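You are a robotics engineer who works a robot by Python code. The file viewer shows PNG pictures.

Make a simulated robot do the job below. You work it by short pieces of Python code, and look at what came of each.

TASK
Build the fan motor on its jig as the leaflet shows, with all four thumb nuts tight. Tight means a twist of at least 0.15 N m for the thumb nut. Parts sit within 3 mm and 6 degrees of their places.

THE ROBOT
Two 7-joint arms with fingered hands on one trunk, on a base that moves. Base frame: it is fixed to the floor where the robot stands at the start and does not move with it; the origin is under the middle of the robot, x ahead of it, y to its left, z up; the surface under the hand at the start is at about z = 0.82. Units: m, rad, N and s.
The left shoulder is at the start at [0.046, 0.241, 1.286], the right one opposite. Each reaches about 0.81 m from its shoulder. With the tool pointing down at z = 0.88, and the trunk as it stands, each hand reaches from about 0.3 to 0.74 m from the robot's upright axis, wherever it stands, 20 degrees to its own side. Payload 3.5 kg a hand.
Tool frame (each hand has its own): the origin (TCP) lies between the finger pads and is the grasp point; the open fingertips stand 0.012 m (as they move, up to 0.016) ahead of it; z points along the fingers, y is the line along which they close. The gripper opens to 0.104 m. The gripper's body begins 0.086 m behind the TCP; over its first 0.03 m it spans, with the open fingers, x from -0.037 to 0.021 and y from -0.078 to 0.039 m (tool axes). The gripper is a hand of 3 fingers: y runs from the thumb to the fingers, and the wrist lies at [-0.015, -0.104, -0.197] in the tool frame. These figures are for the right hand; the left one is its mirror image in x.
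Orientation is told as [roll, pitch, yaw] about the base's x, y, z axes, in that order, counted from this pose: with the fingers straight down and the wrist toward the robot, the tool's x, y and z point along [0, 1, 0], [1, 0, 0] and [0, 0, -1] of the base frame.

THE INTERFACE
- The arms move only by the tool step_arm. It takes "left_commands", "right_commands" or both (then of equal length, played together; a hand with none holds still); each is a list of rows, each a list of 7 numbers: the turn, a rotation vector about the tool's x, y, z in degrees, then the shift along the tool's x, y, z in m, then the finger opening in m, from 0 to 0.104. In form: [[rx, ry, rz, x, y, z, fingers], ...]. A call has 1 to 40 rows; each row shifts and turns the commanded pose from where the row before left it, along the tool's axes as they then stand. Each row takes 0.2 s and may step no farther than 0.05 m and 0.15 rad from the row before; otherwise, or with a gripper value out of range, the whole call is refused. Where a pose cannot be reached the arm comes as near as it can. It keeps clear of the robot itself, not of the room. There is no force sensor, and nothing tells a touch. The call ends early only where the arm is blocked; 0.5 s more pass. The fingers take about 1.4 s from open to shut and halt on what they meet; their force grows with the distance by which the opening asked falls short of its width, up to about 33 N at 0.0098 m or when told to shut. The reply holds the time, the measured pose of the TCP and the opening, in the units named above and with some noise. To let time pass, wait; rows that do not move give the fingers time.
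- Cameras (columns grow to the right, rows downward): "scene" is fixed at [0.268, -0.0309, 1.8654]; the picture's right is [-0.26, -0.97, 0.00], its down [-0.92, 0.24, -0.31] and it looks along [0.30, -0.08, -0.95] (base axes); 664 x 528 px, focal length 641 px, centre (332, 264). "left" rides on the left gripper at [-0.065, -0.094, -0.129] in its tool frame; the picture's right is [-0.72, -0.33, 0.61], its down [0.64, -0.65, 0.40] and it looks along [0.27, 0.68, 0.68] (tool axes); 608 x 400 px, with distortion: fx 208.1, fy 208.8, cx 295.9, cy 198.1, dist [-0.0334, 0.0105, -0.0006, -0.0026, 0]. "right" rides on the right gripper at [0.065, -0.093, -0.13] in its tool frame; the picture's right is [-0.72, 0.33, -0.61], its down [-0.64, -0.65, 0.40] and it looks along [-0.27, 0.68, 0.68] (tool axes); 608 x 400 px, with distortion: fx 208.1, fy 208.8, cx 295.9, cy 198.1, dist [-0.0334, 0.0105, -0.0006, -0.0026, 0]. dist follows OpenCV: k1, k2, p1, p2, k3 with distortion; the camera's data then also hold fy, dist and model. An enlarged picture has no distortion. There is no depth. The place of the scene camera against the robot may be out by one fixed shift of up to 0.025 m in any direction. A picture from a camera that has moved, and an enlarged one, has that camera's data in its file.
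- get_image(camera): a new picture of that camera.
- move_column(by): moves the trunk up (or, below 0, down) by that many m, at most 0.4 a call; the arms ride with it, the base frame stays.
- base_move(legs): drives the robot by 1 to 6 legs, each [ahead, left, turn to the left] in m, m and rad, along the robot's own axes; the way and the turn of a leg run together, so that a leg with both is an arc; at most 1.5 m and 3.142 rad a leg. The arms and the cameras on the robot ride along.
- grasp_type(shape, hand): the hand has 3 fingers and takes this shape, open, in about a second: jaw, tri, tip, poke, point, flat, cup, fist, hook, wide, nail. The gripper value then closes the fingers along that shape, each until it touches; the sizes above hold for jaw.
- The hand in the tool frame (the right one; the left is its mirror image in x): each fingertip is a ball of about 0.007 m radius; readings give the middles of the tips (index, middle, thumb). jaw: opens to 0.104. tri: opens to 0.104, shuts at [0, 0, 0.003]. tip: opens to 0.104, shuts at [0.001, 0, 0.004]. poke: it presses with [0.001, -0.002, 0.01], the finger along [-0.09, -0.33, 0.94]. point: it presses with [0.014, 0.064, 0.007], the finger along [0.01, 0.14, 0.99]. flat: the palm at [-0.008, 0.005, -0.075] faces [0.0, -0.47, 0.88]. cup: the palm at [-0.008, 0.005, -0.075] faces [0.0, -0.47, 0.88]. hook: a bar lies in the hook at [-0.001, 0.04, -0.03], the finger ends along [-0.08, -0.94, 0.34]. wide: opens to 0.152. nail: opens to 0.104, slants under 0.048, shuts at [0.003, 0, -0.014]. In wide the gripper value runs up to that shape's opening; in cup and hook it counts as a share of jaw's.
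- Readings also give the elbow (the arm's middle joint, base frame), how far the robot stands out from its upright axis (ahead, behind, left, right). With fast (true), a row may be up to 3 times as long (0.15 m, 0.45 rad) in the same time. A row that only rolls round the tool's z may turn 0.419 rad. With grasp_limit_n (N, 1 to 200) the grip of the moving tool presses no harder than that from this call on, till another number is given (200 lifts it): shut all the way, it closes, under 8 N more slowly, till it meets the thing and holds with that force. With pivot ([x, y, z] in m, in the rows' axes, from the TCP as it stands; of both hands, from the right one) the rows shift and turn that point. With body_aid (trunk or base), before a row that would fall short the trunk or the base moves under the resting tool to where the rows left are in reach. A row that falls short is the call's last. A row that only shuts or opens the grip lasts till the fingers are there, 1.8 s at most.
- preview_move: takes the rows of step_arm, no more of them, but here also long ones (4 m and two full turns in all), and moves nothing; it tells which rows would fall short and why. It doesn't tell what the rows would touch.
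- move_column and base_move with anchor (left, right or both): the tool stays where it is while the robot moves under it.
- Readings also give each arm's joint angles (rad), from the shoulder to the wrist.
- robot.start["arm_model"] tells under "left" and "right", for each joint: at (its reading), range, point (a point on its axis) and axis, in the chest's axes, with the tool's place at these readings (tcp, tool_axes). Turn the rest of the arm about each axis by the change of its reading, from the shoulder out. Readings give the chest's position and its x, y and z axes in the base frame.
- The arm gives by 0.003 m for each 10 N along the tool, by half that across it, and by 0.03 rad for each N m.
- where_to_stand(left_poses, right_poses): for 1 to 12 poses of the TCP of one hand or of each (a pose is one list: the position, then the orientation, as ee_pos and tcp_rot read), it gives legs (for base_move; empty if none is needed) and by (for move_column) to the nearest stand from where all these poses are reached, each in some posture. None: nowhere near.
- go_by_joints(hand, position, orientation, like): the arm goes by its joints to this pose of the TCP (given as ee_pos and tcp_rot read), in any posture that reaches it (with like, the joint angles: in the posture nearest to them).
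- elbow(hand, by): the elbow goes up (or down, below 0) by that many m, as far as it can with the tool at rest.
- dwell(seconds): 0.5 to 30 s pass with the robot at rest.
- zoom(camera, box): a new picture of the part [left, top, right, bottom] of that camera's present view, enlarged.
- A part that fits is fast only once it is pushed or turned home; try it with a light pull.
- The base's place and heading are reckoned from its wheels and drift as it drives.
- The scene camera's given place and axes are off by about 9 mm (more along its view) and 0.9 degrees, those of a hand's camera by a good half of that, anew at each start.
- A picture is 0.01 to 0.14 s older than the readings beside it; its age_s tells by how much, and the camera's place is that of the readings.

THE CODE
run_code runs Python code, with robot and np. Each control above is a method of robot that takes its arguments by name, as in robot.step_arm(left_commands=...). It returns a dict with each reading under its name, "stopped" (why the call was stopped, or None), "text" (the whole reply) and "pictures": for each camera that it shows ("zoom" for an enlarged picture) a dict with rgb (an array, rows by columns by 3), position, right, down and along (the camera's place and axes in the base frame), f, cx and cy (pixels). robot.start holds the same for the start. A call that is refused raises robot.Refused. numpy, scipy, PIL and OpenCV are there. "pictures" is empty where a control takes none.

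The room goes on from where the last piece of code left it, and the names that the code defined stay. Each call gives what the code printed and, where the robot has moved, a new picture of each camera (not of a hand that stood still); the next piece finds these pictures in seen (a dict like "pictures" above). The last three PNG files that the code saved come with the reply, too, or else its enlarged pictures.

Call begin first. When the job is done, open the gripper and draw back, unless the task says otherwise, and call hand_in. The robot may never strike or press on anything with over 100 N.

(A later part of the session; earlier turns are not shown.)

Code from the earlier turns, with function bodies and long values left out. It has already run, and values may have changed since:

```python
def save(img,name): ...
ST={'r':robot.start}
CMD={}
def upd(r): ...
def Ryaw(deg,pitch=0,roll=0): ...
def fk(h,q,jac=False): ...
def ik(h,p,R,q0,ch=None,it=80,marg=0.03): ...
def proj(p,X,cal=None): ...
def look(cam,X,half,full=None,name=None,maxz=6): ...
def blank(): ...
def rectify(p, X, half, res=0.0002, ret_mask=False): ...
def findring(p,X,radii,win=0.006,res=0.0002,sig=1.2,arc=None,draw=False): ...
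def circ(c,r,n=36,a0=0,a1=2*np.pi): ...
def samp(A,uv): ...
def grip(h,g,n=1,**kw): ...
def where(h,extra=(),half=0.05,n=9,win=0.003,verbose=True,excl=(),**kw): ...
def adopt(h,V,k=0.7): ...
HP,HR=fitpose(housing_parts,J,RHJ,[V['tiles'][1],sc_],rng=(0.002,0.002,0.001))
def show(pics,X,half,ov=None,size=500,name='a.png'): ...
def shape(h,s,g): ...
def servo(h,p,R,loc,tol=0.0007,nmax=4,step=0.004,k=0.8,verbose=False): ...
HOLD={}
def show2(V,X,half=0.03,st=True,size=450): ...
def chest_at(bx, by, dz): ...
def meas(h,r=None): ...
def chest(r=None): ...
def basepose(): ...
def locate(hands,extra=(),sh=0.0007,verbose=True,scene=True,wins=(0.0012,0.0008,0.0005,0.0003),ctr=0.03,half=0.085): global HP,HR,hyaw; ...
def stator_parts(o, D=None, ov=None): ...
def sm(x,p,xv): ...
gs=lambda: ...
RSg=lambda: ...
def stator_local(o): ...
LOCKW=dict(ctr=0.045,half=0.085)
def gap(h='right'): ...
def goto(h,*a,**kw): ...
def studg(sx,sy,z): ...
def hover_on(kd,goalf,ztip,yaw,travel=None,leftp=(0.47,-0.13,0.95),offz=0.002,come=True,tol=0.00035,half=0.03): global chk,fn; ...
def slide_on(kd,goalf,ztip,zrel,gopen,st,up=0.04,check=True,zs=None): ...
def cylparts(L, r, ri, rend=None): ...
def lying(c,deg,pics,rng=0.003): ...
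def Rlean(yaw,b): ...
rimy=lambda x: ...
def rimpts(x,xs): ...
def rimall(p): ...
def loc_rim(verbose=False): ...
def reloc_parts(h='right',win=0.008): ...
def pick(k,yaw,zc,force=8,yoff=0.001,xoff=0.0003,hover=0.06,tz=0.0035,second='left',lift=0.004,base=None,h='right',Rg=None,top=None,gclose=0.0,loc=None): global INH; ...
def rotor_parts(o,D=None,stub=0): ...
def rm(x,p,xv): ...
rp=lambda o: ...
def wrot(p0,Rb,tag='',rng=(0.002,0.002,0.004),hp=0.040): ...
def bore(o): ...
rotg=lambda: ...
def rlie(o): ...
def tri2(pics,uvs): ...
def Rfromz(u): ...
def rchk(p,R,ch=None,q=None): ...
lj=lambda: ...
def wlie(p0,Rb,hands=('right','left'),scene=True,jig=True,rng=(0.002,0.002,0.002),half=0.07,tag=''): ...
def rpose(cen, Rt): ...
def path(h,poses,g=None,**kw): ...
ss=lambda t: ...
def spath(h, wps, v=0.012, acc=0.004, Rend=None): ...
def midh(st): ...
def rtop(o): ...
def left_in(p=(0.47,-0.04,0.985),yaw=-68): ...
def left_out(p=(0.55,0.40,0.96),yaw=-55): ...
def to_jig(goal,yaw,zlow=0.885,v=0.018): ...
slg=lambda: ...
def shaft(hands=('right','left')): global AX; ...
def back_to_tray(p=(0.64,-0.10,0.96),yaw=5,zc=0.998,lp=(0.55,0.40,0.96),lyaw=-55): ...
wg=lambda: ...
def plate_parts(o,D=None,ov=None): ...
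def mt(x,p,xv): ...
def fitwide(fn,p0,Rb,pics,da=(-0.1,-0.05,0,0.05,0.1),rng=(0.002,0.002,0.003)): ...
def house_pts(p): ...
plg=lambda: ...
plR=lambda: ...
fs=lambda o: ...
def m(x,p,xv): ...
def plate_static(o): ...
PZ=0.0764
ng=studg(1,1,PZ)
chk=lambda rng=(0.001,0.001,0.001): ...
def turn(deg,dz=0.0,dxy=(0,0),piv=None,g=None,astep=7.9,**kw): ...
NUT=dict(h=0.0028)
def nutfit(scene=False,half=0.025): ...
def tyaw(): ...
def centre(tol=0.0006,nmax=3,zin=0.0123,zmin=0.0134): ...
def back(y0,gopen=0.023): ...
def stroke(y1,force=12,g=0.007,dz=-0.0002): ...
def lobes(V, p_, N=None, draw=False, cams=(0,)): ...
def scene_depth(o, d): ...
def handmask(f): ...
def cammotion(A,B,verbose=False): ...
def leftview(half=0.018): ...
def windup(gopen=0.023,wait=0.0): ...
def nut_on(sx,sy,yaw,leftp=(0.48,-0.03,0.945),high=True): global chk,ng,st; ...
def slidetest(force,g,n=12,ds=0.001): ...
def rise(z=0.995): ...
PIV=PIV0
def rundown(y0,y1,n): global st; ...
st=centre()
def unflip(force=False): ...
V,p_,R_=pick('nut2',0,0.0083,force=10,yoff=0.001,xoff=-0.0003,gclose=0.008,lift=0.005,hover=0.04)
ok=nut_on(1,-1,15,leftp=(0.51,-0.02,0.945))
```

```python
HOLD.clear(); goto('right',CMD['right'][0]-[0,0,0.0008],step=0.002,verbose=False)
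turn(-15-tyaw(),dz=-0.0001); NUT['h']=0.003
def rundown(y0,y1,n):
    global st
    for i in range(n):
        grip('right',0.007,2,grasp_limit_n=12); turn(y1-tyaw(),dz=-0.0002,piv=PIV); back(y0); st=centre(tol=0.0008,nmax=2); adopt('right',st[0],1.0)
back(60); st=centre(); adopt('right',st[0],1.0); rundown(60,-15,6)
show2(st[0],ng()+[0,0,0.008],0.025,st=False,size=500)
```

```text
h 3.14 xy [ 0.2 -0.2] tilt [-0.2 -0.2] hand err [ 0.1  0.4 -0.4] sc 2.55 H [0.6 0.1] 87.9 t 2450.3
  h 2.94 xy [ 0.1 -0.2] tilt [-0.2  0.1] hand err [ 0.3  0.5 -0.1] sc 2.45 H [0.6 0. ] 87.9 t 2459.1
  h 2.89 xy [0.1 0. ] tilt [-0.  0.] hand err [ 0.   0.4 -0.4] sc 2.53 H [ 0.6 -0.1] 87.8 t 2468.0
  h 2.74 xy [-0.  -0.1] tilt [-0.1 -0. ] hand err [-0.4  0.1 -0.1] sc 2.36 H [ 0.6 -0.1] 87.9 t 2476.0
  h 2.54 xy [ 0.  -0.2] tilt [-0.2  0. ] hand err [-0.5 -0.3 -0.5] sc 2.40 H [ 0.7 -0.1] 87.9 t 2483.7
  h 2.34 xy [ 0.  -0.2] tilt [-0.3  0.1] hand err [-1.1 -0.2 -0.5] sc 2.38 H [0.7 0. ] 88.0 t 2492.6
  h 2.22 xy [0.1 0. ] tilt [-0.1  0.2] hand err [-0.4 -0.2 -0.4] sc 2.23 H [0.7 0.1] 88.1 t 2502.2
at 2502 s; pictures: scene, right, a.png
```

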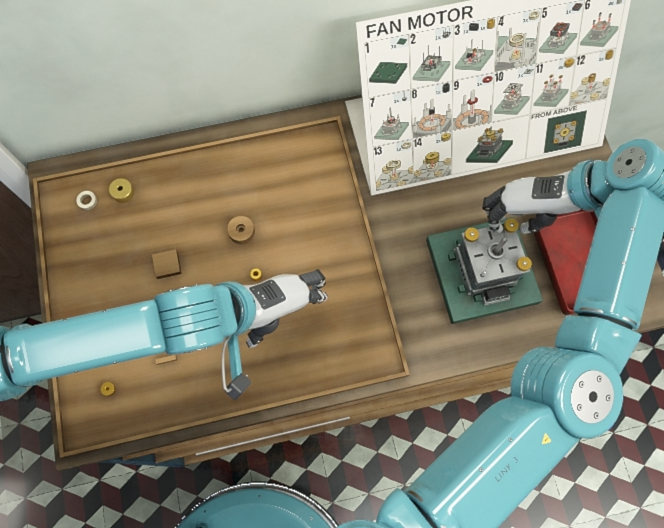

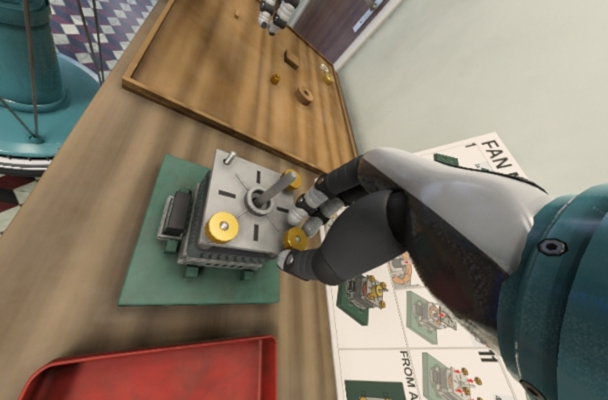

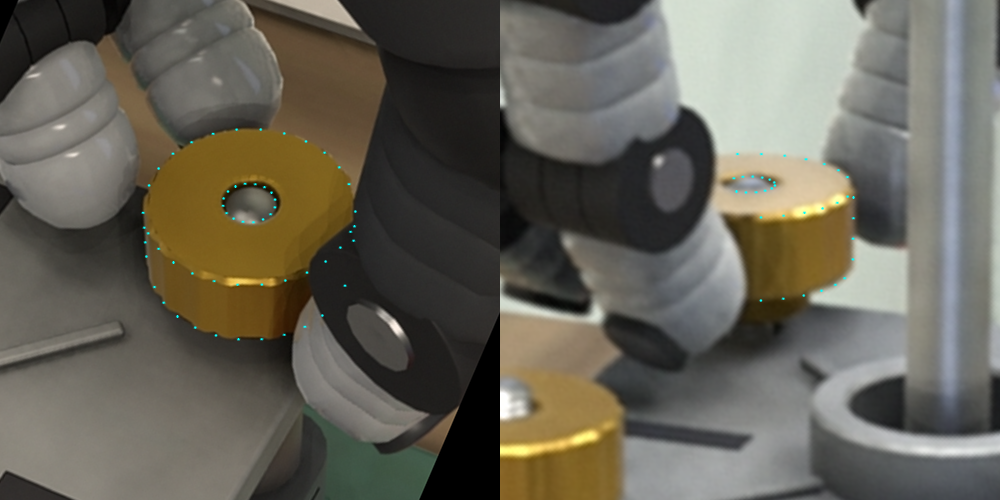

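```python
rundown(60,-15,13)
ims=[leftview()]
for i in range(3): rundown(60,-10,1); ims.append(leftview())
save(np.hstack(ims),'a.png')
```

```text
h 2.12 xy [ 0.1 -0.1] tilt [0.1 0.1] hand err [ 0.  -0.2  0.7] sc 2.25 H [0.7 0.2] 88.0 t 2511.0
  h 1.93 xy [ 0.  -0.1] tilt [ 0. -0.] hand err [-0.2 -0.4 -0. ] sc 2.26 H [ 0.7 -0. ] 87.9 t 2519.8
  h 1.70 xy [-0.1 -0. ] tilt [-0.3  0.1] hand err [-0.3 -0.7  0.6] sc 2.19 H [ 0.7 -0.1] 88.0 t 2528.3
  h 1.53 xy [ 0.2 -0.2] tilt [-0.2  0.1] hand err [-0.  -0.1 -0.2] sc 2.18 H [ 0.7 -0. ] 87.9 t 2536.8
  h 1.40 xy [ 0.1 -0.2] tilt [-0.2  0.3] hand err [-0.5 -0.7 -0.2] sc 2.19 H [ 0.7 -0.1] 87.9 t 2544.5
  h 1.34 xy [ 0.1 -0. ] tilt [-0.2  0.2] hand err [-0.9 -0.5  0.2] sc 2.08 H [ 0.7 -0.1] 88.0 t 2554.2
  h 1.18 xy [ 0.2 -0.1] tilt [-0. -0.] hand err [ 0.2 -0.1 -0.6] sc 2.16 H [ 0.7 -0. ] 88.0 t 2562.9
  h 0.99 xy [ 0.1 -0.2] tilt [-0.2 -0. ] hand err [ 0.2 -0.3 -0.4] sc 2.05 H [ 0.7 -0. ] 88.0 t 2572.1
  h 0.74 xy [ 0.2 -0.3] tilt [-0.4  0. ] hand err [0.7 0.4 0.5] sc 2.02 H [ 0.7 -0.1] 88.0 t 2580.4
  h 0.66 xy [ 0.1 -0.1] tilt [0.2 0.1] hand err [ 0.1 -0.2  0.3] sc 1.87 H [ 0.7 -0.1] 88.0 t 2588.2
  h 0.56 xy [ 0. -0.] tilt [0.1 0. ] hand err [-0.1 -0.7  0.3] sc 1.86 H [ 0.7 -0.1] 88.0 t 2597.5
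  h 0.33 xy [ 0.1 -0.2] tilt [ 0. -0.] hand err [-0.4 -0.1 -0.1] sc 1.91 H [ 0.7 -0.1] 88.0 t 2606.6
  h 0.18 xy [ 0.  -0.2] tilt [ 0.  -0.2] hand err [-0.9  0.3  0. ] sc 2.07 H [ 0.7 -0.1] 88.0 t 2615.2
  h 0.07 xy [ 0.1 -0.1] tilt [-0.2 -0.2] hand err [-0.5 -0.3 -0. ] sc 2.00 H [ 0.7 -0. ] 88.0 t 2622.8
  h 0.01 xy [ 0.  -0.2] tilt [-0.2 -0.4] hand err [-0.3 -0.4  0. ] sc 1.94 H [ 0.7 -0. ] 88.0 t 2631.6
  h 0.00 xy [ 0.1 -0.2] tilt [-0.1 -0.2] hand err [-0.7 -0.  -0. ] sc 1.99 H [ 0.7 -0. ] 88.0 t 2640.0
at 2640 s; pictures: scene, a.png
```

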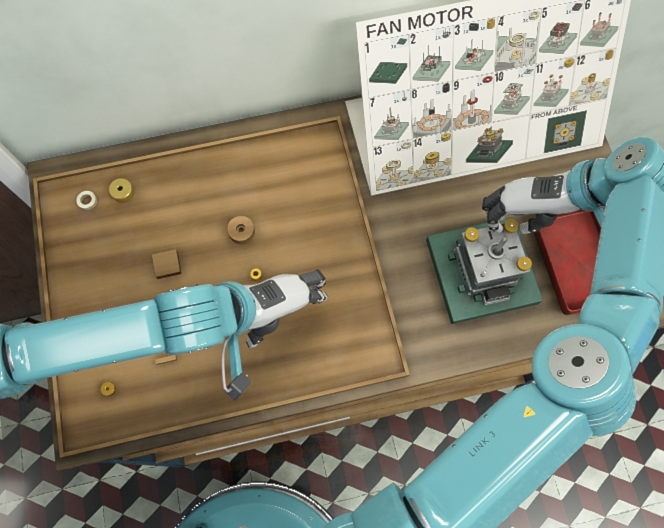

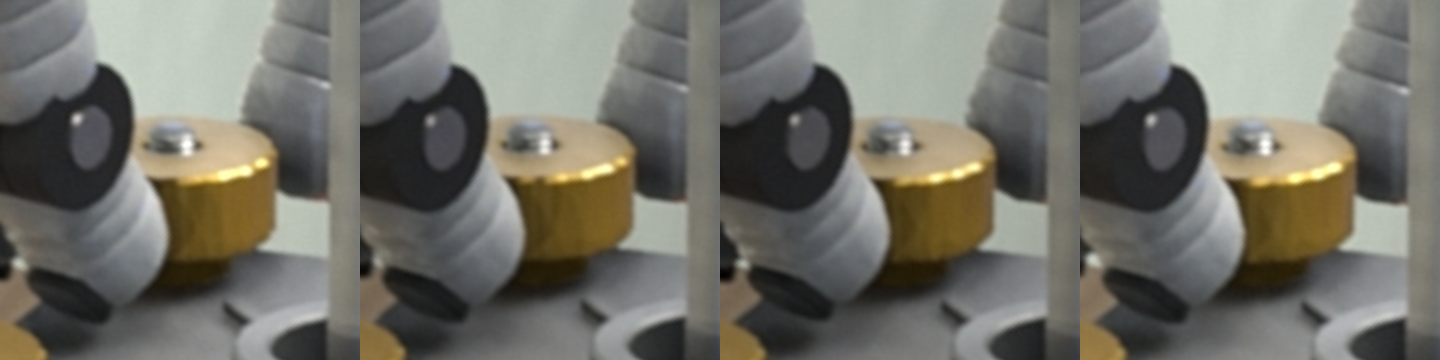

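```python
rundown(60,-10,1); grip('right',0.026,1); rise(); goto('right',R=Ryaw(10),verbose=False)
back_to_tray(p=(0.62,-0.05,0.97),yaw=10,lp=(0.55,0.56,0.96),lyaw=-80)
print(ST['r']['right_joint angles']); unflip()
grip('right',0.030,2)
goto('right',[0.51,0.25,0.92],Ryaw(25),verbose=False); print(ST['r']['right_joint angles'],ST['r']['right_elbow'])
V=where('right'); adopt('right',V,1.0); V=where('left'); adopt('left',V,1.0)
V,p_,R_=pick('nut4',25,0.0083,force=10,yoff=0.001,xoff=-0.0003,gclose=0.008,lift=0.005,hover=0.04); print(gap())
```

```text
h 0.00 xy [ 0.1 -0.2] tilt [-0.3 -0.2] hand err [-0.8 -0.   0. ] sc 1.95 H [ 0.7 -0. ] 88.0 t 2647.5
[-0.527, 2.171, 0.668, 2.072, 1.346, -0.789, 0.972]
unflip None [1.789, 0.89, -0.881, 2.028, 1.365, -1.808, 0.84]
[1.433, 0.25, -1.339, 2.152, 0.738, -1.714, 1.264] [0.4685, -0.0753, 1.0414]
loc 3 [ 0.01  0.   -0.18] [-0.4 -1.2  0.3] res [0.02 0.01 0.02]
right true [0.5063 0.2476 0.9177] true-cmd mm [-3.7 -2.4 -2.3] deg [-0.23  0.17  0.12]
loc 1 [-0.03 -0.01  0.05] [ 0.6 -0.2  0.4] res [0.01]
left true [0.5512 0.5595 0.959 ] true-cmd mm [ 1.2 -0.5 -1. ] deg [-0.04  0.08 -0.17]
  servo err [1.1 1.3 1.7] rot 0.40
  servo err [0.3 0.1 0.4] rot 0.53
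  servo err [ 0.6 -0.3 -0. ] rot 0.43
  servo err [ 0.2 -0.2 -0.1] rot 0.39
grip 0.0147 [[0.009, 0.0121, 0.004], [-0.0094, 0.0131, 0.0043], [0.0001, -0.0153, 0.0031]]
lifted 0.0147 [[0.009, 0.0121, 0.004], [-0.0094, 0.0131, 0.0043], [0.0001, -0.0153, 0.0031]]
score 2.87 [(37, 43), (36, 43)]
held [-1.2  0.6  0.5] tilt [0.3 0.8] in hand [-0.3  0.1 11.7] grip 0.0147
0.0274
at 2685 s; pictures: scene, right, left, a.png
```

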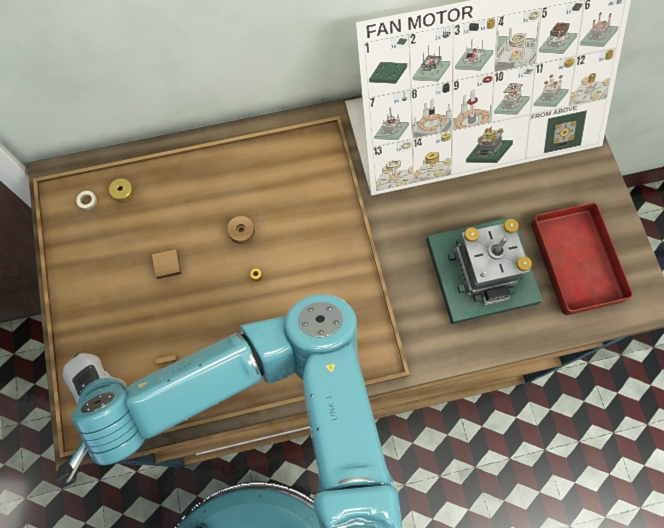

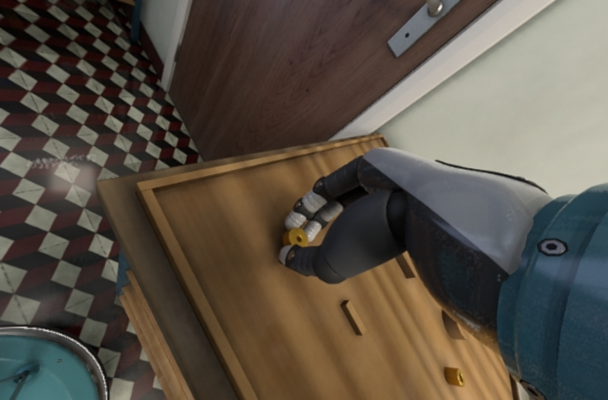

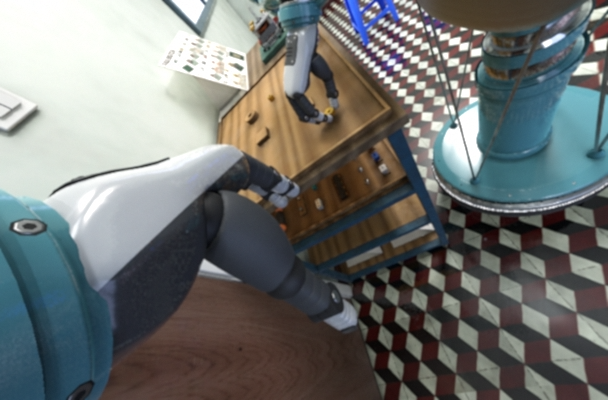

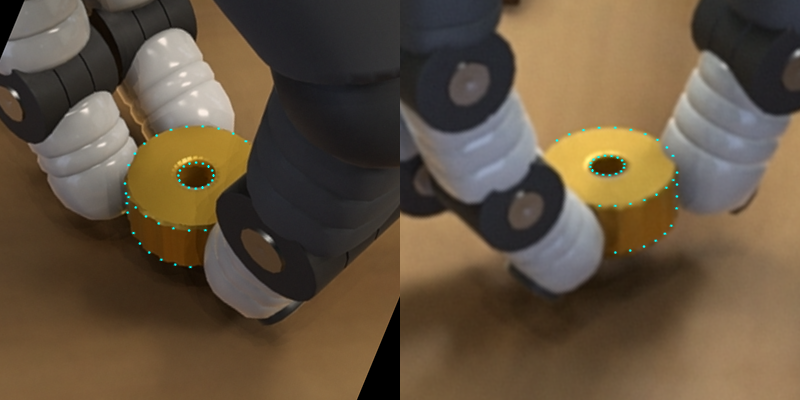

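```python
ok=nut_on(-1,1,25,leftp=(0.46,-0.02,0.945))
print(ST['r']['right_joint angles'])
if ok: print(turn(75,preview=True)[:300])
```

```text
part-goal [ 1.04  0.48 29.99] tilt [ 0.6 -0.1]  slip [-0.2 -0.1  0.2] sc 2.68 H [ 0.8 -0.4] 88.3 t-c [1.9 2.7 1.4]
  part-goal [-0.   -0.13 20.39] tilt [ 0.1 -0.4]  slip [-0.1 -0.   0.1] sc 2.63 H [ 0.8 -0.5] 88.3 t-c [1.6 2.5 0.8]
  part-goal [ 0.05 -0.29 17.72] tilt [ 0.3 -0.2]  slip [-0.1 -0.1 -0. ] sc 2.66 H [ 0.8 -0.5] 88.2 t-c [1.8 2.3 1.3]
  part-goal [ 0.27 -0.5  14.79] tilt [0.2 0. ]  slip [-0.1  0.1  0.2] sc 2.70 H [ 0.8 -0.6] 88.3 t-c [1.9 2.  0.8]
  part-goal [ 0.18 -0.4  14.91] tilt [ 0.3 -0.3]  slip [ 0.1 -0.  -0.1] sc 2.74 H [ 0.8 -0.6] 88.2 t-c [2.  1.8 1.6]
  part-goal [-0.2   0.68 12.02] tilt [0.6 0.1]  slip [0.1 0.1 0. ] sc 2.66 H [ 0.8 -0.6] 88.2 t-c [1.6 2.6 1.1]
  part-goal [-0.59 -0.13 10.86] tilt [ 0.5 -0.1]  slip [ 0.1 -0.2 -0.2] sc 2.81 H [ 0.8 -0.6] 88.2 t-c [1.4 2.1 0.8]
  part-goal [-0.48 -0.14  9.18] tilt [0.3 0.1]  slip [-0.1  0.1  0.1] sc 2.69 H [ 0.8 -0.6] 88.2 t-c [1.2 2.  1.1]
  part-goal [-0.32  0.3   7.65] tilt [ 0.3 -0.1]  slip [ 0.1 -0.1 -0.2] sc 2.70 H [ 0.8 -0.6] 88.1 t-c [1.3 2.4 1.6]
  part-goal [-0.11  0.14  5.02] tilt [-0.  -0.3]  slip [-0.2  0.2  0.3] sc 2.83 H [ 0.8 -0.7] 88.1 t-c [1.2 2.4 1.8]
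  part-goal [-0.25  0.17  3.49] tilt [ 0.1 -0.1]  slip [ 0.1 -0.1 -0.2] sc 2.55 H [ 0.8 -0.7] 88.1 t-c [1.2 2.4 1.7]
True [-0.5031 -0.0193 11.8875]
[1.381, 1.845, -1.267, 1.756, 2.04, -0.923, -0.646]
every row is in reach
right fingertips at the last pose, as now bent (base frame): [[0.494, -0.304, 0.932], [0.512, -0.3, 0.932], [0.508, -0.33, 0.932]]
at 2713 s; pictures: scene, right, left, a.png
```

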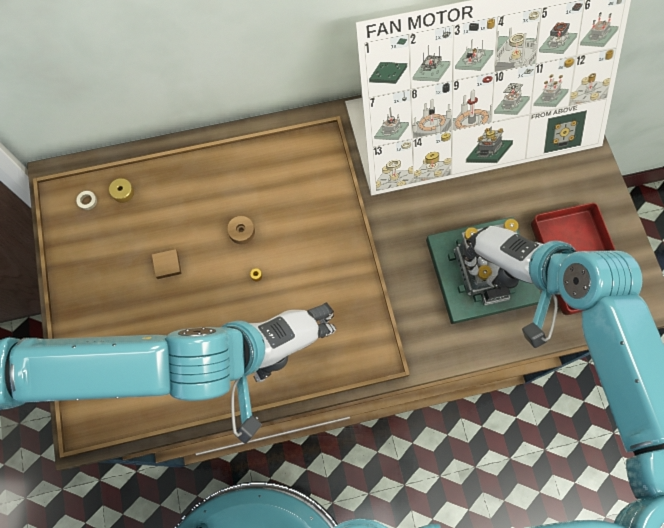

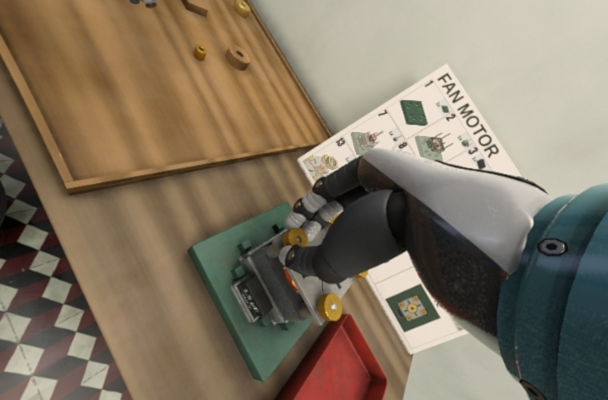

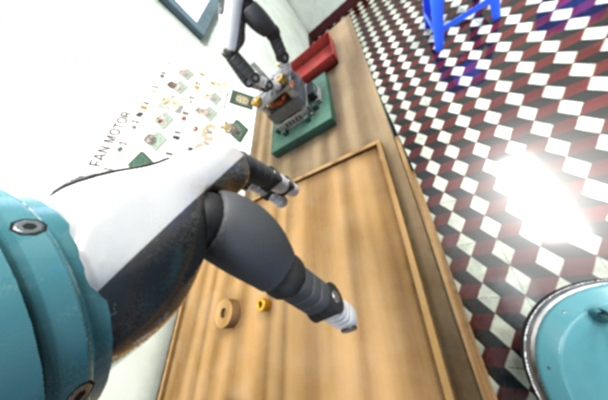

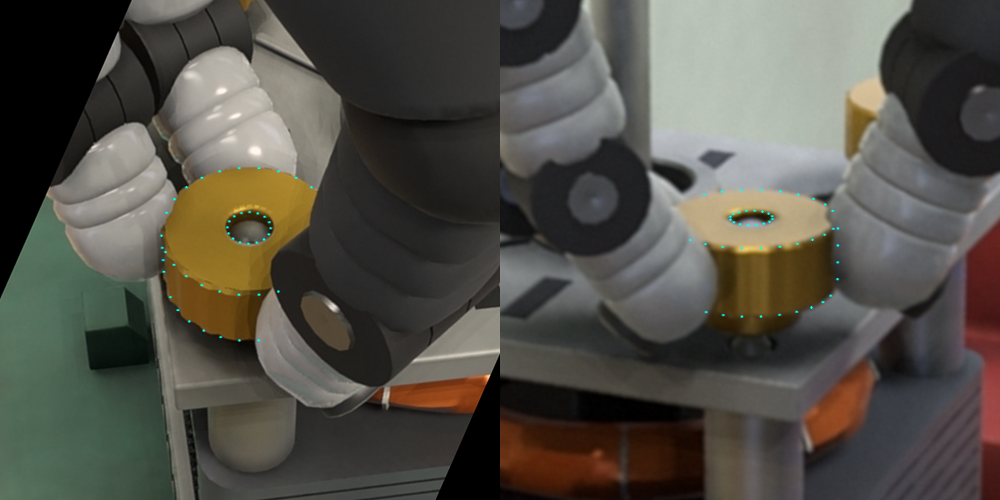

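```python
HOLD.clear(); goto('right',CMD['right'][0]-[0,0,0.001],step=0.002,verbose=False)
turn(-3-tyaw(),dz=-0.0001); NUT['h']=0.003
nutfit.__defaults__=(True,0.025)
back(87); st=centre(); adopt('right',st[0],1.0); rundown(87,-3,6)
show2(st[0],ng()+[0,0,0.008],0.025,st=False,size=450)
```

```text
h 3.06 xy [-0.1  0. ] tilt [-0.2  0.1] hand err [-0.3 -0.2  0.3] sc 2.08 H [ 0.6 -0.7] 88.0 t 2719.7
  h 2.69 xy [0.1 0.2] tilt [-0.  -0.1] hand err [ 0.2 -0.2  0. ] sc 1.92 H [ 0.5 -0.6] 87.9 t 2728.4
  h 2.66 xy [ 0.  -0.3] tilt [ 0. -0.] hand err [-0.7 -0.6  0.7] sc 2.15 H [ 0.5 -0.6] 88.0 t 2736.8
  h 2.49 xy [-0.   0.2] tilt [-0.1 -0.1] hand err [ 0.2 -0.2  0. ] sc 2.12 H [ 0.3 -0.1] 87.3 t 2746.4
  h 2.39 xy [ 0.  -0.1] tilt [-0.3  0.1] hand err [-1.3  0.2 -0.3] sc 2.16 H [ 0.3 -0. ] 87.3 t 2755.7
  h 1.86 xy [0.1 0.1] tilt [0. 0.] hand err [-0.3 -0.1  0.3] sc 1.90 H [ 0.2 -0.1] 87.3 t 2765.5
  h 1.98 xy [ 0.  -0.2] tilt [-0.1  0.1] hand err [-0.6  0.   0.6] sc 2.19 H [ 0.2 -0.1] 87.3 t 2775.1
at 2775 s; pictures: scene, right, a.png
```

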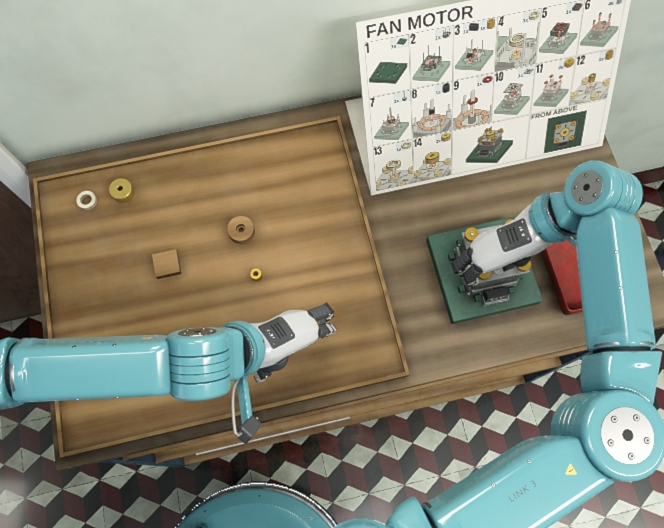

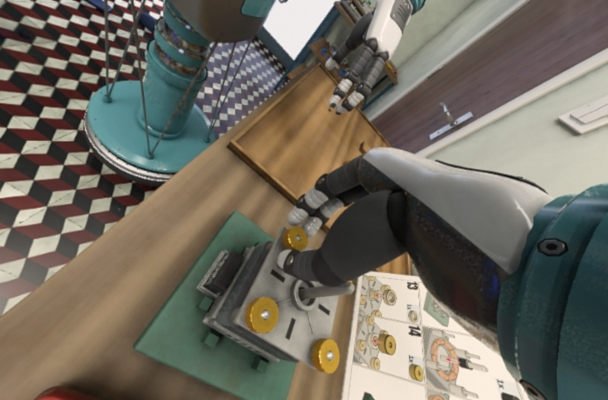

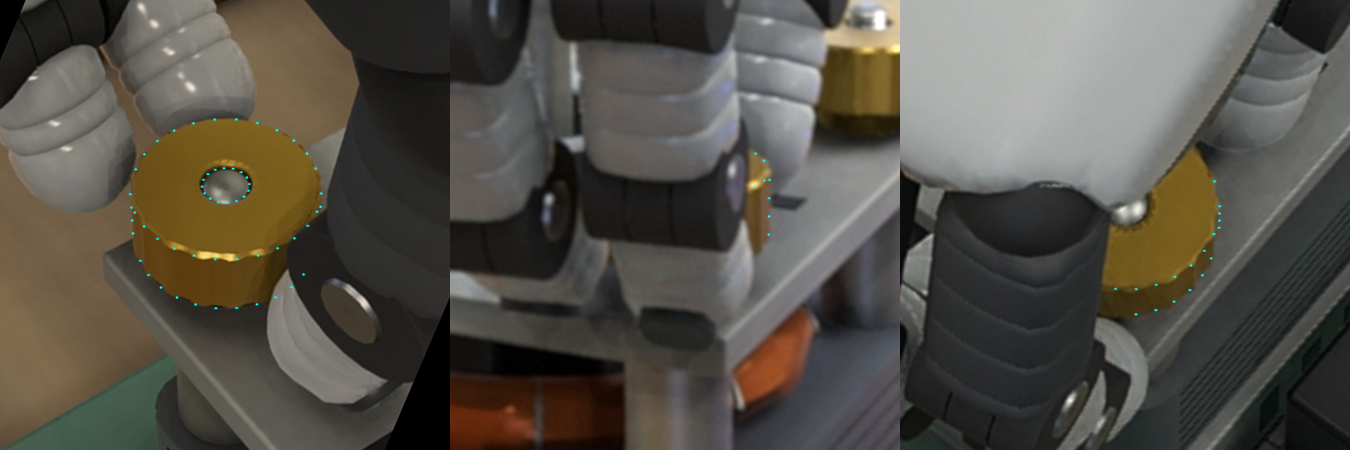

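```python
rundown(87,-3,8)
ims=[]
for i in range(4):
    grip('right',0.007,2,grasp_limit_n=12); turn(-3-tyaw(),dz=-0.0002,piv=PIV); back(7); V,p_,R_=nutfit(); print('side view h %.2f'%(NUT['h']*1000)); ims.append(leftview())
    back(87); st=centre(tol=0.0008,nmax=2); adopt('right',st[0],1.0)
save(np.hstack(ims),'a.png')
```

```text
h 1.84 xy [-0.3 -0.2] tilt [ 0.  -0.2] hand err [-0.2 -0.1  0.4] sc 2.03 H [ 0.2 -0.1] 87.2 t 2784.8
  h 1.66 xy [-0.1 -0.1] tilt [-0.1  0.1] hand err [-0.1 -0.1  0.5] sc 2.09 H [ 0.2 -0.1] 87.3 t 2794.4
  h 1.15 xy [0.1 0.2] tilt [-0.  -0.1] hand err [-0.5 -0.2 -0.3] sc 1.95 H [ 0.2 -0.1] 87.2 t 2804.4
  h 1.12 xy [-0.  -0.2] tilt [0.1 0. ] hand err [-0.5 -0.2 -0.3] sc 2.06 H [ 0.2 -0.1] 87.2 t 2814.3
  h 0.58 xy [0.1 0.1] tilt [ 0.  -0.2] hand err [-0.5 -0.7  0.7] sc 2.07 H [ 0.2 -0.1] 87.2 t 2823.0
  h 0.51 xy [0.1 0.2] tilt [-0.4 -0.1] hand err [-0.2 -0.2  0.3] sc 2.14 H [ 0.3 -0.1] 87.3 t 2832.5
  h 0.25 xy [ 0.1 -0. ] tilt [0.1 0. ] hand err [-0.5 -0.3  0.1] sc 2.09 H [ 0.2 -0.1] 87.2 t 2842.1
  h 0.43 xy [-0.  -0.1] tilt [ 0.2 -0.1] hand err [ 0.2  0.5 -0. ] sc 1.70 H [ 0.2 -0.1] 87.2 t 2850.7
side view h 0.35
  h 0.16 xy [-0.1 -0.1] tilt [ 0.  -0.1] hand err [-1.1 -0.6  0.1] sc 2.00 H [ 0.2 -0.1] 87.2 t 2861.9
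side view h 0.25
  h -0.33 xy [0.1 0.1] tilt [-0.2 -0.1] hand err [-1.2  0.4  0.1] sc 2.18 H [ 0.2 -0. ] 87.2 t 2872.9
side view h 0.33
  h -0.31 xy [-0.  0.] tilt [0.1 0.1] hand err [0.4 0.1 0.3] sc 1.97 H [ 0.2 -0.1] 87.1 t 2883.1
side view h 0.36
  h -0.04 xy [-0.1  0.1] tilt [-0.1  0.1] hand err [0.1 0.1 0.7] sc 1.98 H [ 0.1 -0.2] 87.1 t 2894.2
at 2894 s; pictures: scene, a.png
```

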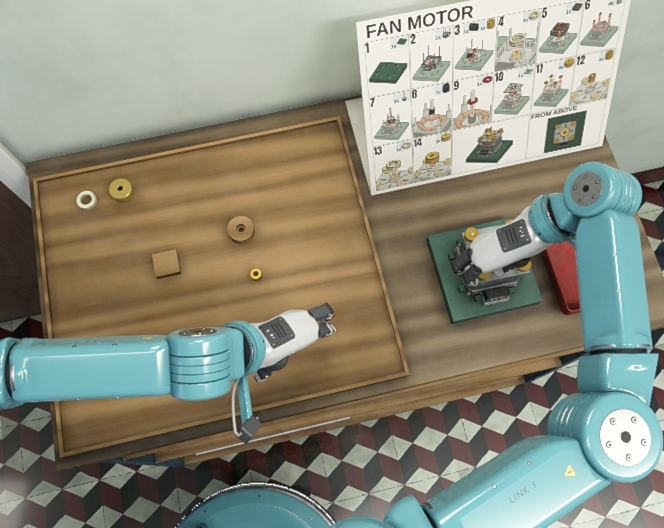

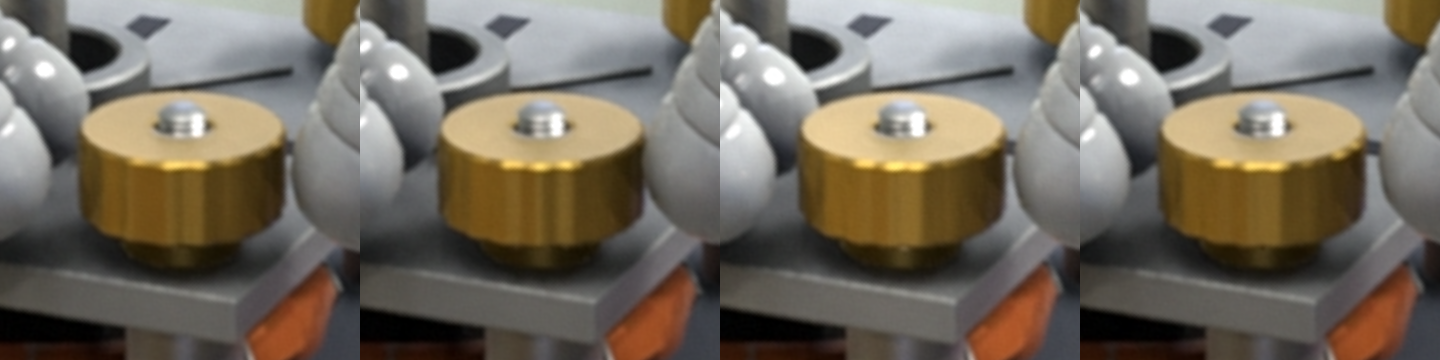

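```python
grip('right',0.026,1); rise(1.0); goto('right',R=Ryaw(20),verbose=False); print(ST['r']['right_joint angles'])
TG={'FL':(1,1,65),'NL':(-1,1,65),'NR':(-1,-1,-65),'FR':(1,-1,-65)}
for by,dz in ((0.2,-0.15),(0.1,-0.15),(0.1,-0.08),(0.0,-0.15),(0.0,-0.08),(-0.08,-0.08)):
    ch=chest_at(0.09,by,dz); print(by,dz)
    for k,(sx,sy,b) in TG.items():
        p=studg(sx,sy,PZ+0.009)(); print('  ',k,[y for y in range(-60,81,10) if rchk(p,Rlean(y,b),ch)[1]<1e-3])
blank()
```

```text
[1.087, 1.925, -0.88, 1.775, 2.091, -0.977, -0.497]
0.2 -0.15
   FL [-60, -50, -40, -30, -20, -10, 0, 10, 20, 30, 40, 50, 60, 70, 80]
   NL [-60, -50, -40, -30, -20, -10, 0, 10, 20, 30, 40, 50, 60, 70, 80]
   NR [-60, -50, -40, -30, -20, -10, 0]
   FR [-60, -50, -40, -30, -20, -10]
0.1 -0.15
   FL [-60, -50, -40, -30, -20, -10, 0, 10, 20, 30, 40, 50, 60, 70, 80]
   NL [-60, -50, -40, -30, -20, 0, 60, 70, 80]
   NR [-60, -50, -40, -30, -20, -10, 0, 10, 20, 30]
   FR [-60, -50, -40, -30, -20, -10, 0, 10]
0.1 -0.08
   FL [-60, -50, -40, -30, -20, -10, 0, 10, 20, 30, 40, 50, 60, 70, 80]
   NL [-60, -50, -40, -30, -20, -10, 0, 10, 20, 30, 40, 50, 60, 70, 80]
   NR [-60, -50, -40, -30, -20, -10, 0, 10, 20]
   FR [-60, -50, -40, -30, -20, -10, 0]
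0.0 -0.15
   FL [-50, -40, -30, -20, -10, 0, 10, 20, 30, 70, 80]
   NL [-60, -50, -40, -30, -20, -10, 0]
   NR [-50, -40, -30, -20, -10, 0, 10, 20, 30, 40, 50, 60]
   FR [-60, -50, -40, -30, -20, -10, 0, 10, 20, 30, 40]
0.0 -0.08
   FL [-60, -50, -40, -30, -20, -10, 0, 10, 20, 30, 40, 50, 60, 70, 80]
   NL [-60, -50, -40, -30, -20, -10, 0, 10, 20, 30, 60, 70, 80]
   NR [-60, -50, -40, -30, -20, -10, 0, 10, 20, 30, 40, 50]
   FR [-60, -50, -40, -30, -20, -10, 0, 10, 20, 30]
-0.08 -0.08
   FL [-50, -40, -30, -20, -10, 0, 10, 20, 30, 40, 50, 60, 70, 80]
   NL [-60, -50, -40, -30, -20, -10, 0, 10, 20, 30, 40, 80]
   NR [-60, -50, -40, -30, -20, -10, 0, 10, 20, 30, 40, 50, 60, 70]
   FR [-60, -50, -40, -30, -20, -10, 0, 10, 20, 30, 40]
at 2899 s; pictures: scene, right, a.png
```

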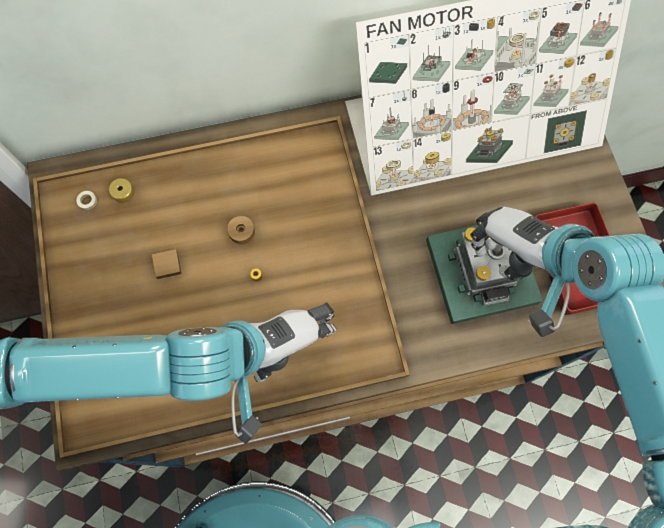

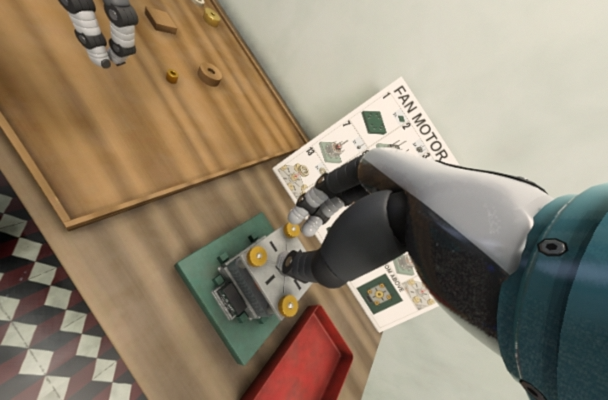

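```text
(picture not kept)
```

```python
PIN=np.array([0.0006,0.0,0.0033]); nutfit.__defaults__=(False,0.025)
def armpts():
    q=np.array(ST['r']['right_joint angles']); cp,cR=chest(); P=np.array(fk('right',q,True)[3]); return cp+P@cR.T
def armclear():
    P=armpts(); tip=HP+[0,0,0.128]; d=[]
    for a,b in ((P[1],P[3]),(P[3],P[5]),(P[5],P[6])):
        t=np.clip((tip-a)@(b-a)/((b-a)@(b-a)+1e-9),0,1); d.append(np.linalg.norm(a+t*(b-a)-tip))
    print('  q',ST['r']['right_joint angles'],'elbow',P[3].round(3),'wrist',P[5].round(3),'to shaft tip',np.round(d,3))
def sidepose(yaw,b,back=0.0,up=0.0,zc=0.0087):
    R=Rlean(yaw,b); d=-R[:,2]*[1,1,0]; d/=np.linalg.norm(d); return ng()+[0,0,zc+up]+back*d-R@PIN,R
def ljr():
    V=locate(['right'],verbose=False,sh=0.0003,**LOCKW)['right']; return V
def sideview(cams=('right','left','scene'),half=0.035,size=480,name='a.png'):
    c=ng()+[0,0,0.008]; hands=[h for h in cams if h!='scene']
    Vs=locate(hands,[(c,half)],verbose=True,sh=0.0003,**LOCKW); pt,Rt=Vs['right']['true']; T=np.array(ST['r']['right_fingertips'])[[0,2]]@Rt.T+pt
    print('  tips - nut axis',((T-ng())*1000).round(1).tolist())
    pts=np.vstack([T,circ(ng()+[0,0,0.0127],0.0104,16)[0]])
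    show([Vs[k]['tiles'][1] for k in cams],c,half,lambda u:pts,size=size,name=name); return Vs
shape('right','tip',0.030)
ng=studg(-1,-1,PZ); p,R=sidepose(-8,-65,back=0.03,up=0.07)
goto('right',[0.49,-0.40,1.01],Ryaw(0),verbose=False)
r=goto('right',p+[0,0,0.008],R,step=0.02,astep=0.1); armclear()
V=ljr(); print(V['err']); adopt('right',V,1.0)
goto('right',sidepose(-8,-65,back=0.025,up=0.02)[0],R,step=0.012,verbose=False); armclear()
V=servo('right',*sidepose(-8,-65,back=0.022,up=0.003),ljr,tol=0.0008,k=0.7)
Vs=sideview()
```

```text
tip 0.0318 [[-0.0005, 0.022, 0.0038], [-0.0086, -0.0047, -0.0476], [0.0001, -0.0234, 0.0028]]
right at [ 0.4944 -0.4102  1.0084] err mm [-0.  -0.8 -0.2] rot err deg [ 0.42 -0.12 -0.28] grip 0.0318 t 2907.3
  q [1.213, 1.386, -1.04, 0.323, 2.756, -1.763, -0.442] elbow [ 0.257 -0.321  1.104] wrist [ 0.363 -0.579  1.077] to shaft tip [0.305 0.271 0.251]
(array([-0.0001,  0.0008, -0.    ]), array([ 0.0061, -0.0015, -0.0034]))
STOPPED None ['right hand out of reach, approached as far as the arm can: row 4 (row 4: the arm is stretched; short by 0.008 m and 0.0 rad)', "right joints allow a turn about the tool's z of: [1.571, 0.0]"]
right at [ 0.4941 -0.4069  0.9704] err mm [-1.2 -3.  19.8] rot err deg [ 0.31 -0.1  -0.23] grip 0.0318 t 2908.9
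  q [1.066, 1.307, -0.873, 0.234, 2.695, -1.78, -0.518] elbow [ 0.27  -0.315  1.083] wrist [ 0.365 -0.574  1.038] to shaft tip [0.286 0.251 0.236]
STOPPED None ['right hand out of reach, approached as far as the arm can: row 8 (row 8: the arm is stretched; short by 0.005 m and 0.0 rad)', "right joints allow a turn about the tool's z of: [1.571, 0.0]"]
right at [ 0.4958 -0.4017  0.9469] err mm [ 0.1 -0.8 13.3] rot err deg [-0.2  -0.03  0.29] grip 0.0318 t 2910.7
  servo err [-0.  3. 12.] rot 0.31
large error
  housing [0.25 0.52] 87.07 [(146, 212), (176, 282), (245, 346)]  right true-cmd [-0.1  3.7 -1.3] left true-cmd [-0.1  1.  -1.3]
  tips - nut axis [[18.8, -22.0, 22.5], [-26.2, -16.5, 23.4]]
at 2912 s; pictures: scene, right, a.png
```

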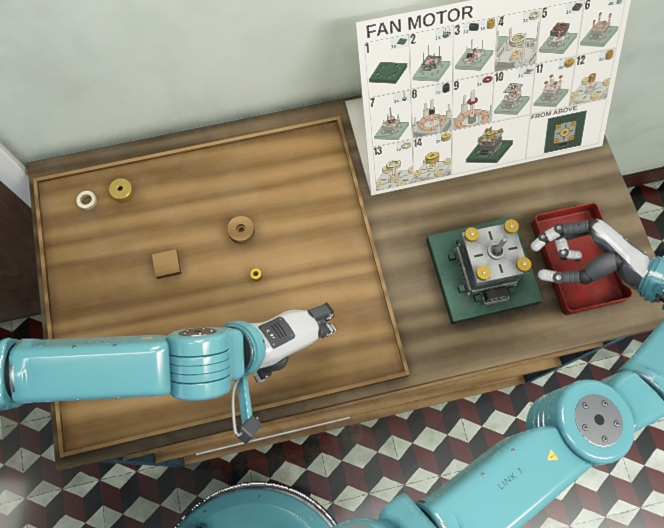

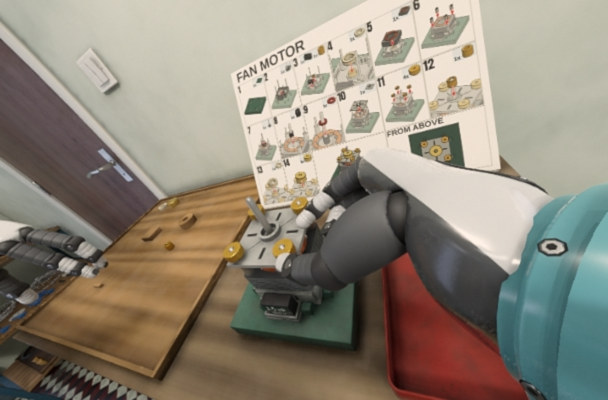

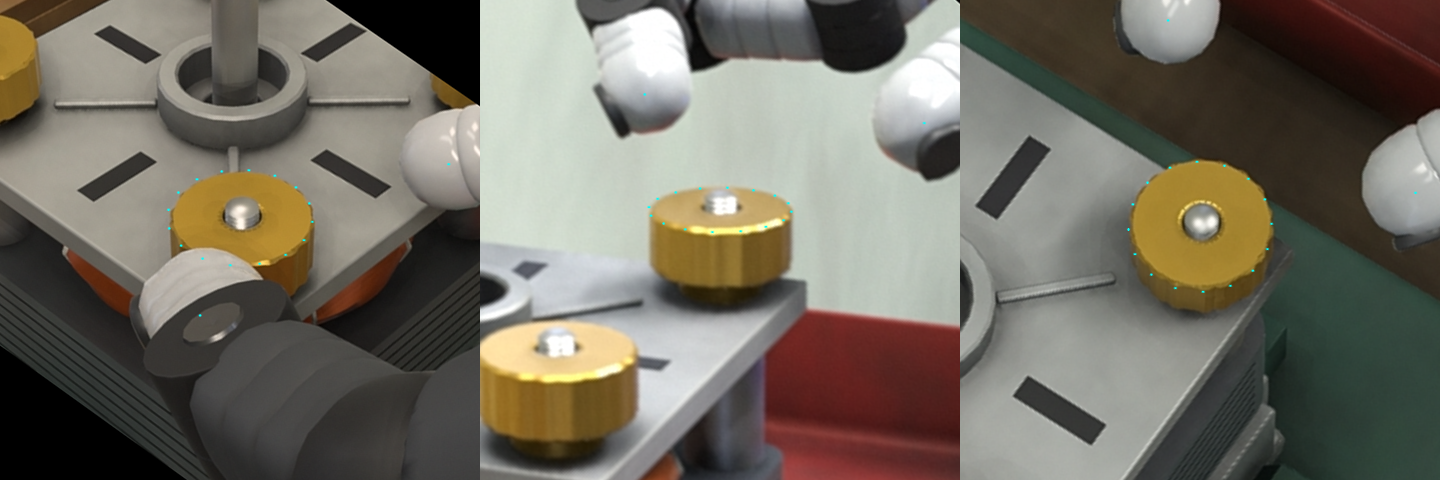

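```python
adopt('right',Vs['right'],1.0)
Y0=-28
goto('right',*sidepose(Y0,-65,back=0.022,up=0.012),step=0.01,astep=0.08,verbose=False); armclear()
V=servo('right',*sidepose(Y0,-65,back=0.02,up=0.002),ljr,tol=0.0008,k=0.7)
V=servo('right',*sidepose(Y0,-65),ljr,tol=0.0006,k=0.6,nmax=4); armclear()
Vs=sideview()
```

```text
q [-0.62, 1.129, 0.913, 1.176, 2.492, -1.108, -0.171] elbow [ 0.118 -0.313  1.041] wrist [ 0.309 -0.515  1.013] to shaft tip [0.42  0.282 0.23 ]
  servo err [-0.6 -0.7  0.1] rot 0.39
  servo err [ 0.7 -0.6 -0.1] rot 0.41
  servo err [-0.2  0.1  0.1] rot 0.30
  q [-0.51, 1.059, 0.86, 1.264, 2.377, -1.066, -0.119] elbow [ 0.114 -0.304  1.02 ] wrist [ 0.319 -0.494  0.999] to shaft tip [0.421 0.261 0.209]
  housing [0.32 0.37] 87.4 [(141, 212), (172, 279), (236, 335)]  right true-cmd [-0.1  0.1  0.1] left true-cmd [-0.1  1.2 -1.2]
  tips - nut axis [[19.1, -9.8, 7.6], [-21.4, 10.8, 8.5]]
at 2918 s; pictures: scene, right, a.png
```

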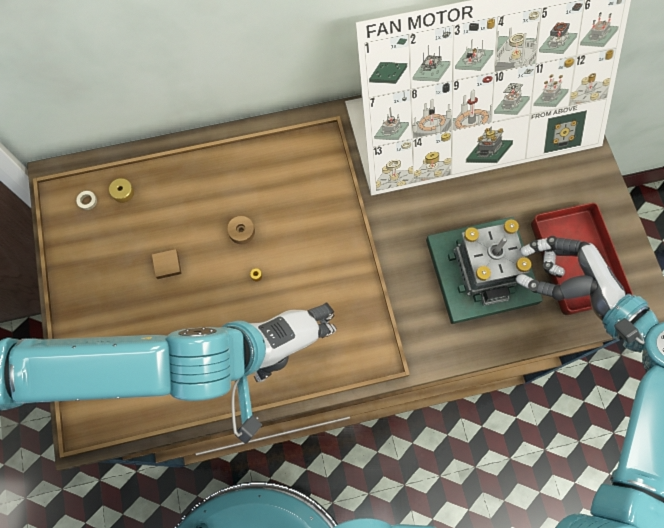

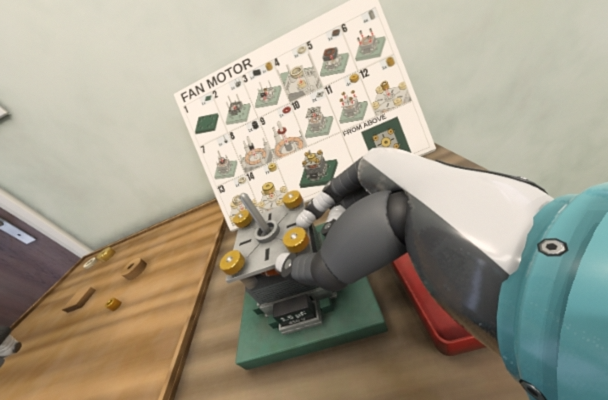

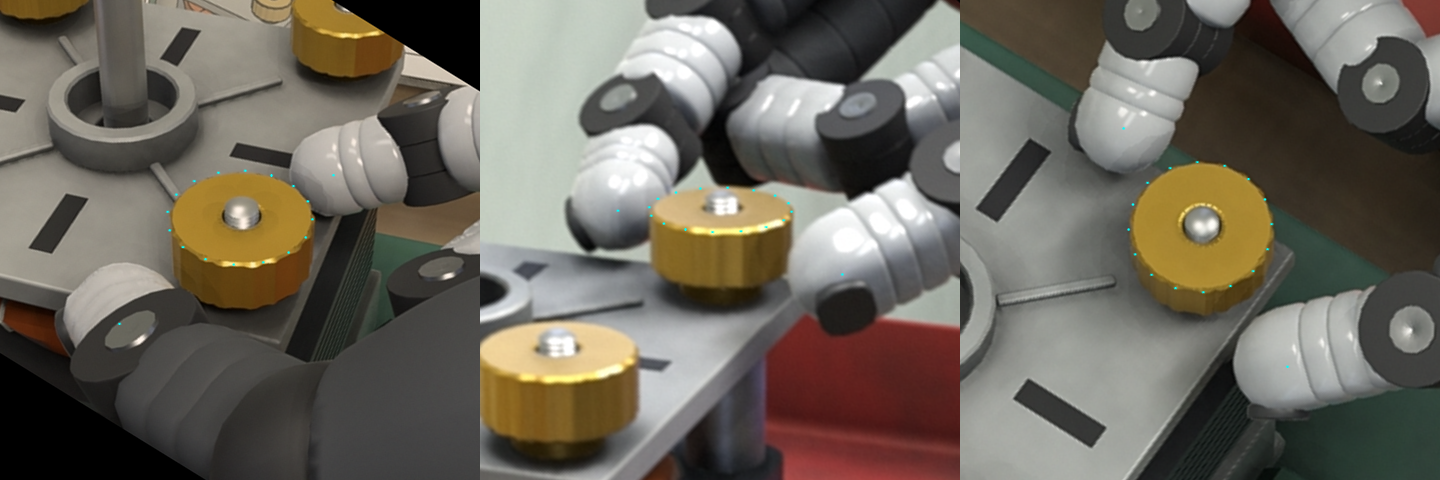

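```python
from scipy.ndimage import gaussian_filter1d, map_coordinates
def nutpolar(cam='scene',t=None):
    c=ng()+[0,0,0.0125]; t=t or look(cam,c,0.02); Y,s=findring(t,c,[0.0102,0.0029],0.003,res=0.0001,sig=1.5)
    th=np.radians(np.arange(0,360,0.5)); rr=np.arange(0.0092,0.0110,0.0001); P=Y+np.c_[np.cos(th),np.sin(th),0*th][:,None,:]*rr[None,:,None]
    uv=proj(t,P.reshape(-1,3)).reshape(len(th),len(rr),2); im=t['rgb'].astype(np.float32); C=np.stack([samp(im[...,k],uv) for k in range(3)],-1)
    f=np.log(C+15); f=f-gaussian_filter1d(f,24,axis=0,mode='wrap'); f=np.clip(gaussian_filter1d(f,1.5,axis=0,mode='wrap'),-0.15,0.15)
    return dict(f=f,Y=Y,t=t,im=rectify(t,Y,0.02,0.00012))
def nutrot(a,b,rng=12):
    ks=np.arange(-rng*2,rng*2+1); s=np.array([(a['f']*np.roll(b['f'],-k,0)).sum()/np.sqrt((a['f']**2).sum()*(b['f']**2).sum()) for k in ks]); j=s.argmax()
    return ks[j]*0.5,s[j]
def sideturn(deg,dz=0.0): return turn(deg,dz=dz,piv=PIN,astep=2.5)
def tighten(total=30,step=5,force=33,g=0.005):
    N0=nutpolar(); grip('right',g,2,grasp_limit_n=force); upd(robot.dwell(seconds=0.3)); a=nutpolar(); tot=nutrot(N0,a)[0]; ims=[a['im']]
    print('closed: nut %.1f'%tot,(np.array(ST['r']['right_fingertips'])[[0,2]]*1000).round(1).tolist())
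    for i in range(int(total/step)):
        sideturn(-step); b=nutpolar(); d,s=nutrot(a,b,8); tot+=d; a=b; ims.append(b['im']); T=np.array(ST['r']['right_fingertips'])[[0,2]]
        print('hand %d nut step %.1f (%.2f) total %.1f'%(-step*(i+1),d,s,tot),'nut xy',((b['Y']-N0['Y'])[:2]*1000).round(1),(T*1000).round(1).tolist())
        if T[0,1]-T[1,1]<0.022: print('pinch slipping off'); break
    grip('right',0.03,1); upd(robot.dwell(seconds=0.3)); N1=nutpolar(); print('open vs before',nutrot(N0,N1,10)); return [N0['im']]+ims+[N1['im']]
print(turn(-30,piv=PIN,preview=True)[:100])
ims=tighten()
def sheet(ims,n=5,name='a.png'):
    ims=list(ims)+[ims[0]*0]*((-len(ims))%n); save(np.vstack([np.hstack(ims[i:i+n]) for i in range(0,len(ims),n)]),name)
sheet(ims)
```

```text
every row is in reach
right fingertips at the last pose, as now bent (base frame): [[0.514, -0.393, 
Traceback (most recent call last):
  File "code206", line 21, in <module>
    ims=tighten()
  File "code206", line 13, in tighten
    N0=nutpolar(); grip('right',g,2,grasp_limit_n=force); upd(robot.dwell(seconds=0.3)); a=nutpolar(); tot=nutrot(N0,a)[0]; ims=[a['im']]
                                                              ~~~~~~~~~~~^^^^^^^^^^^^^
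Refused: 0.3 is not a number from 0.5 to 30
at 2920 s; pictures: scene, right, 11203_zoom.png
```

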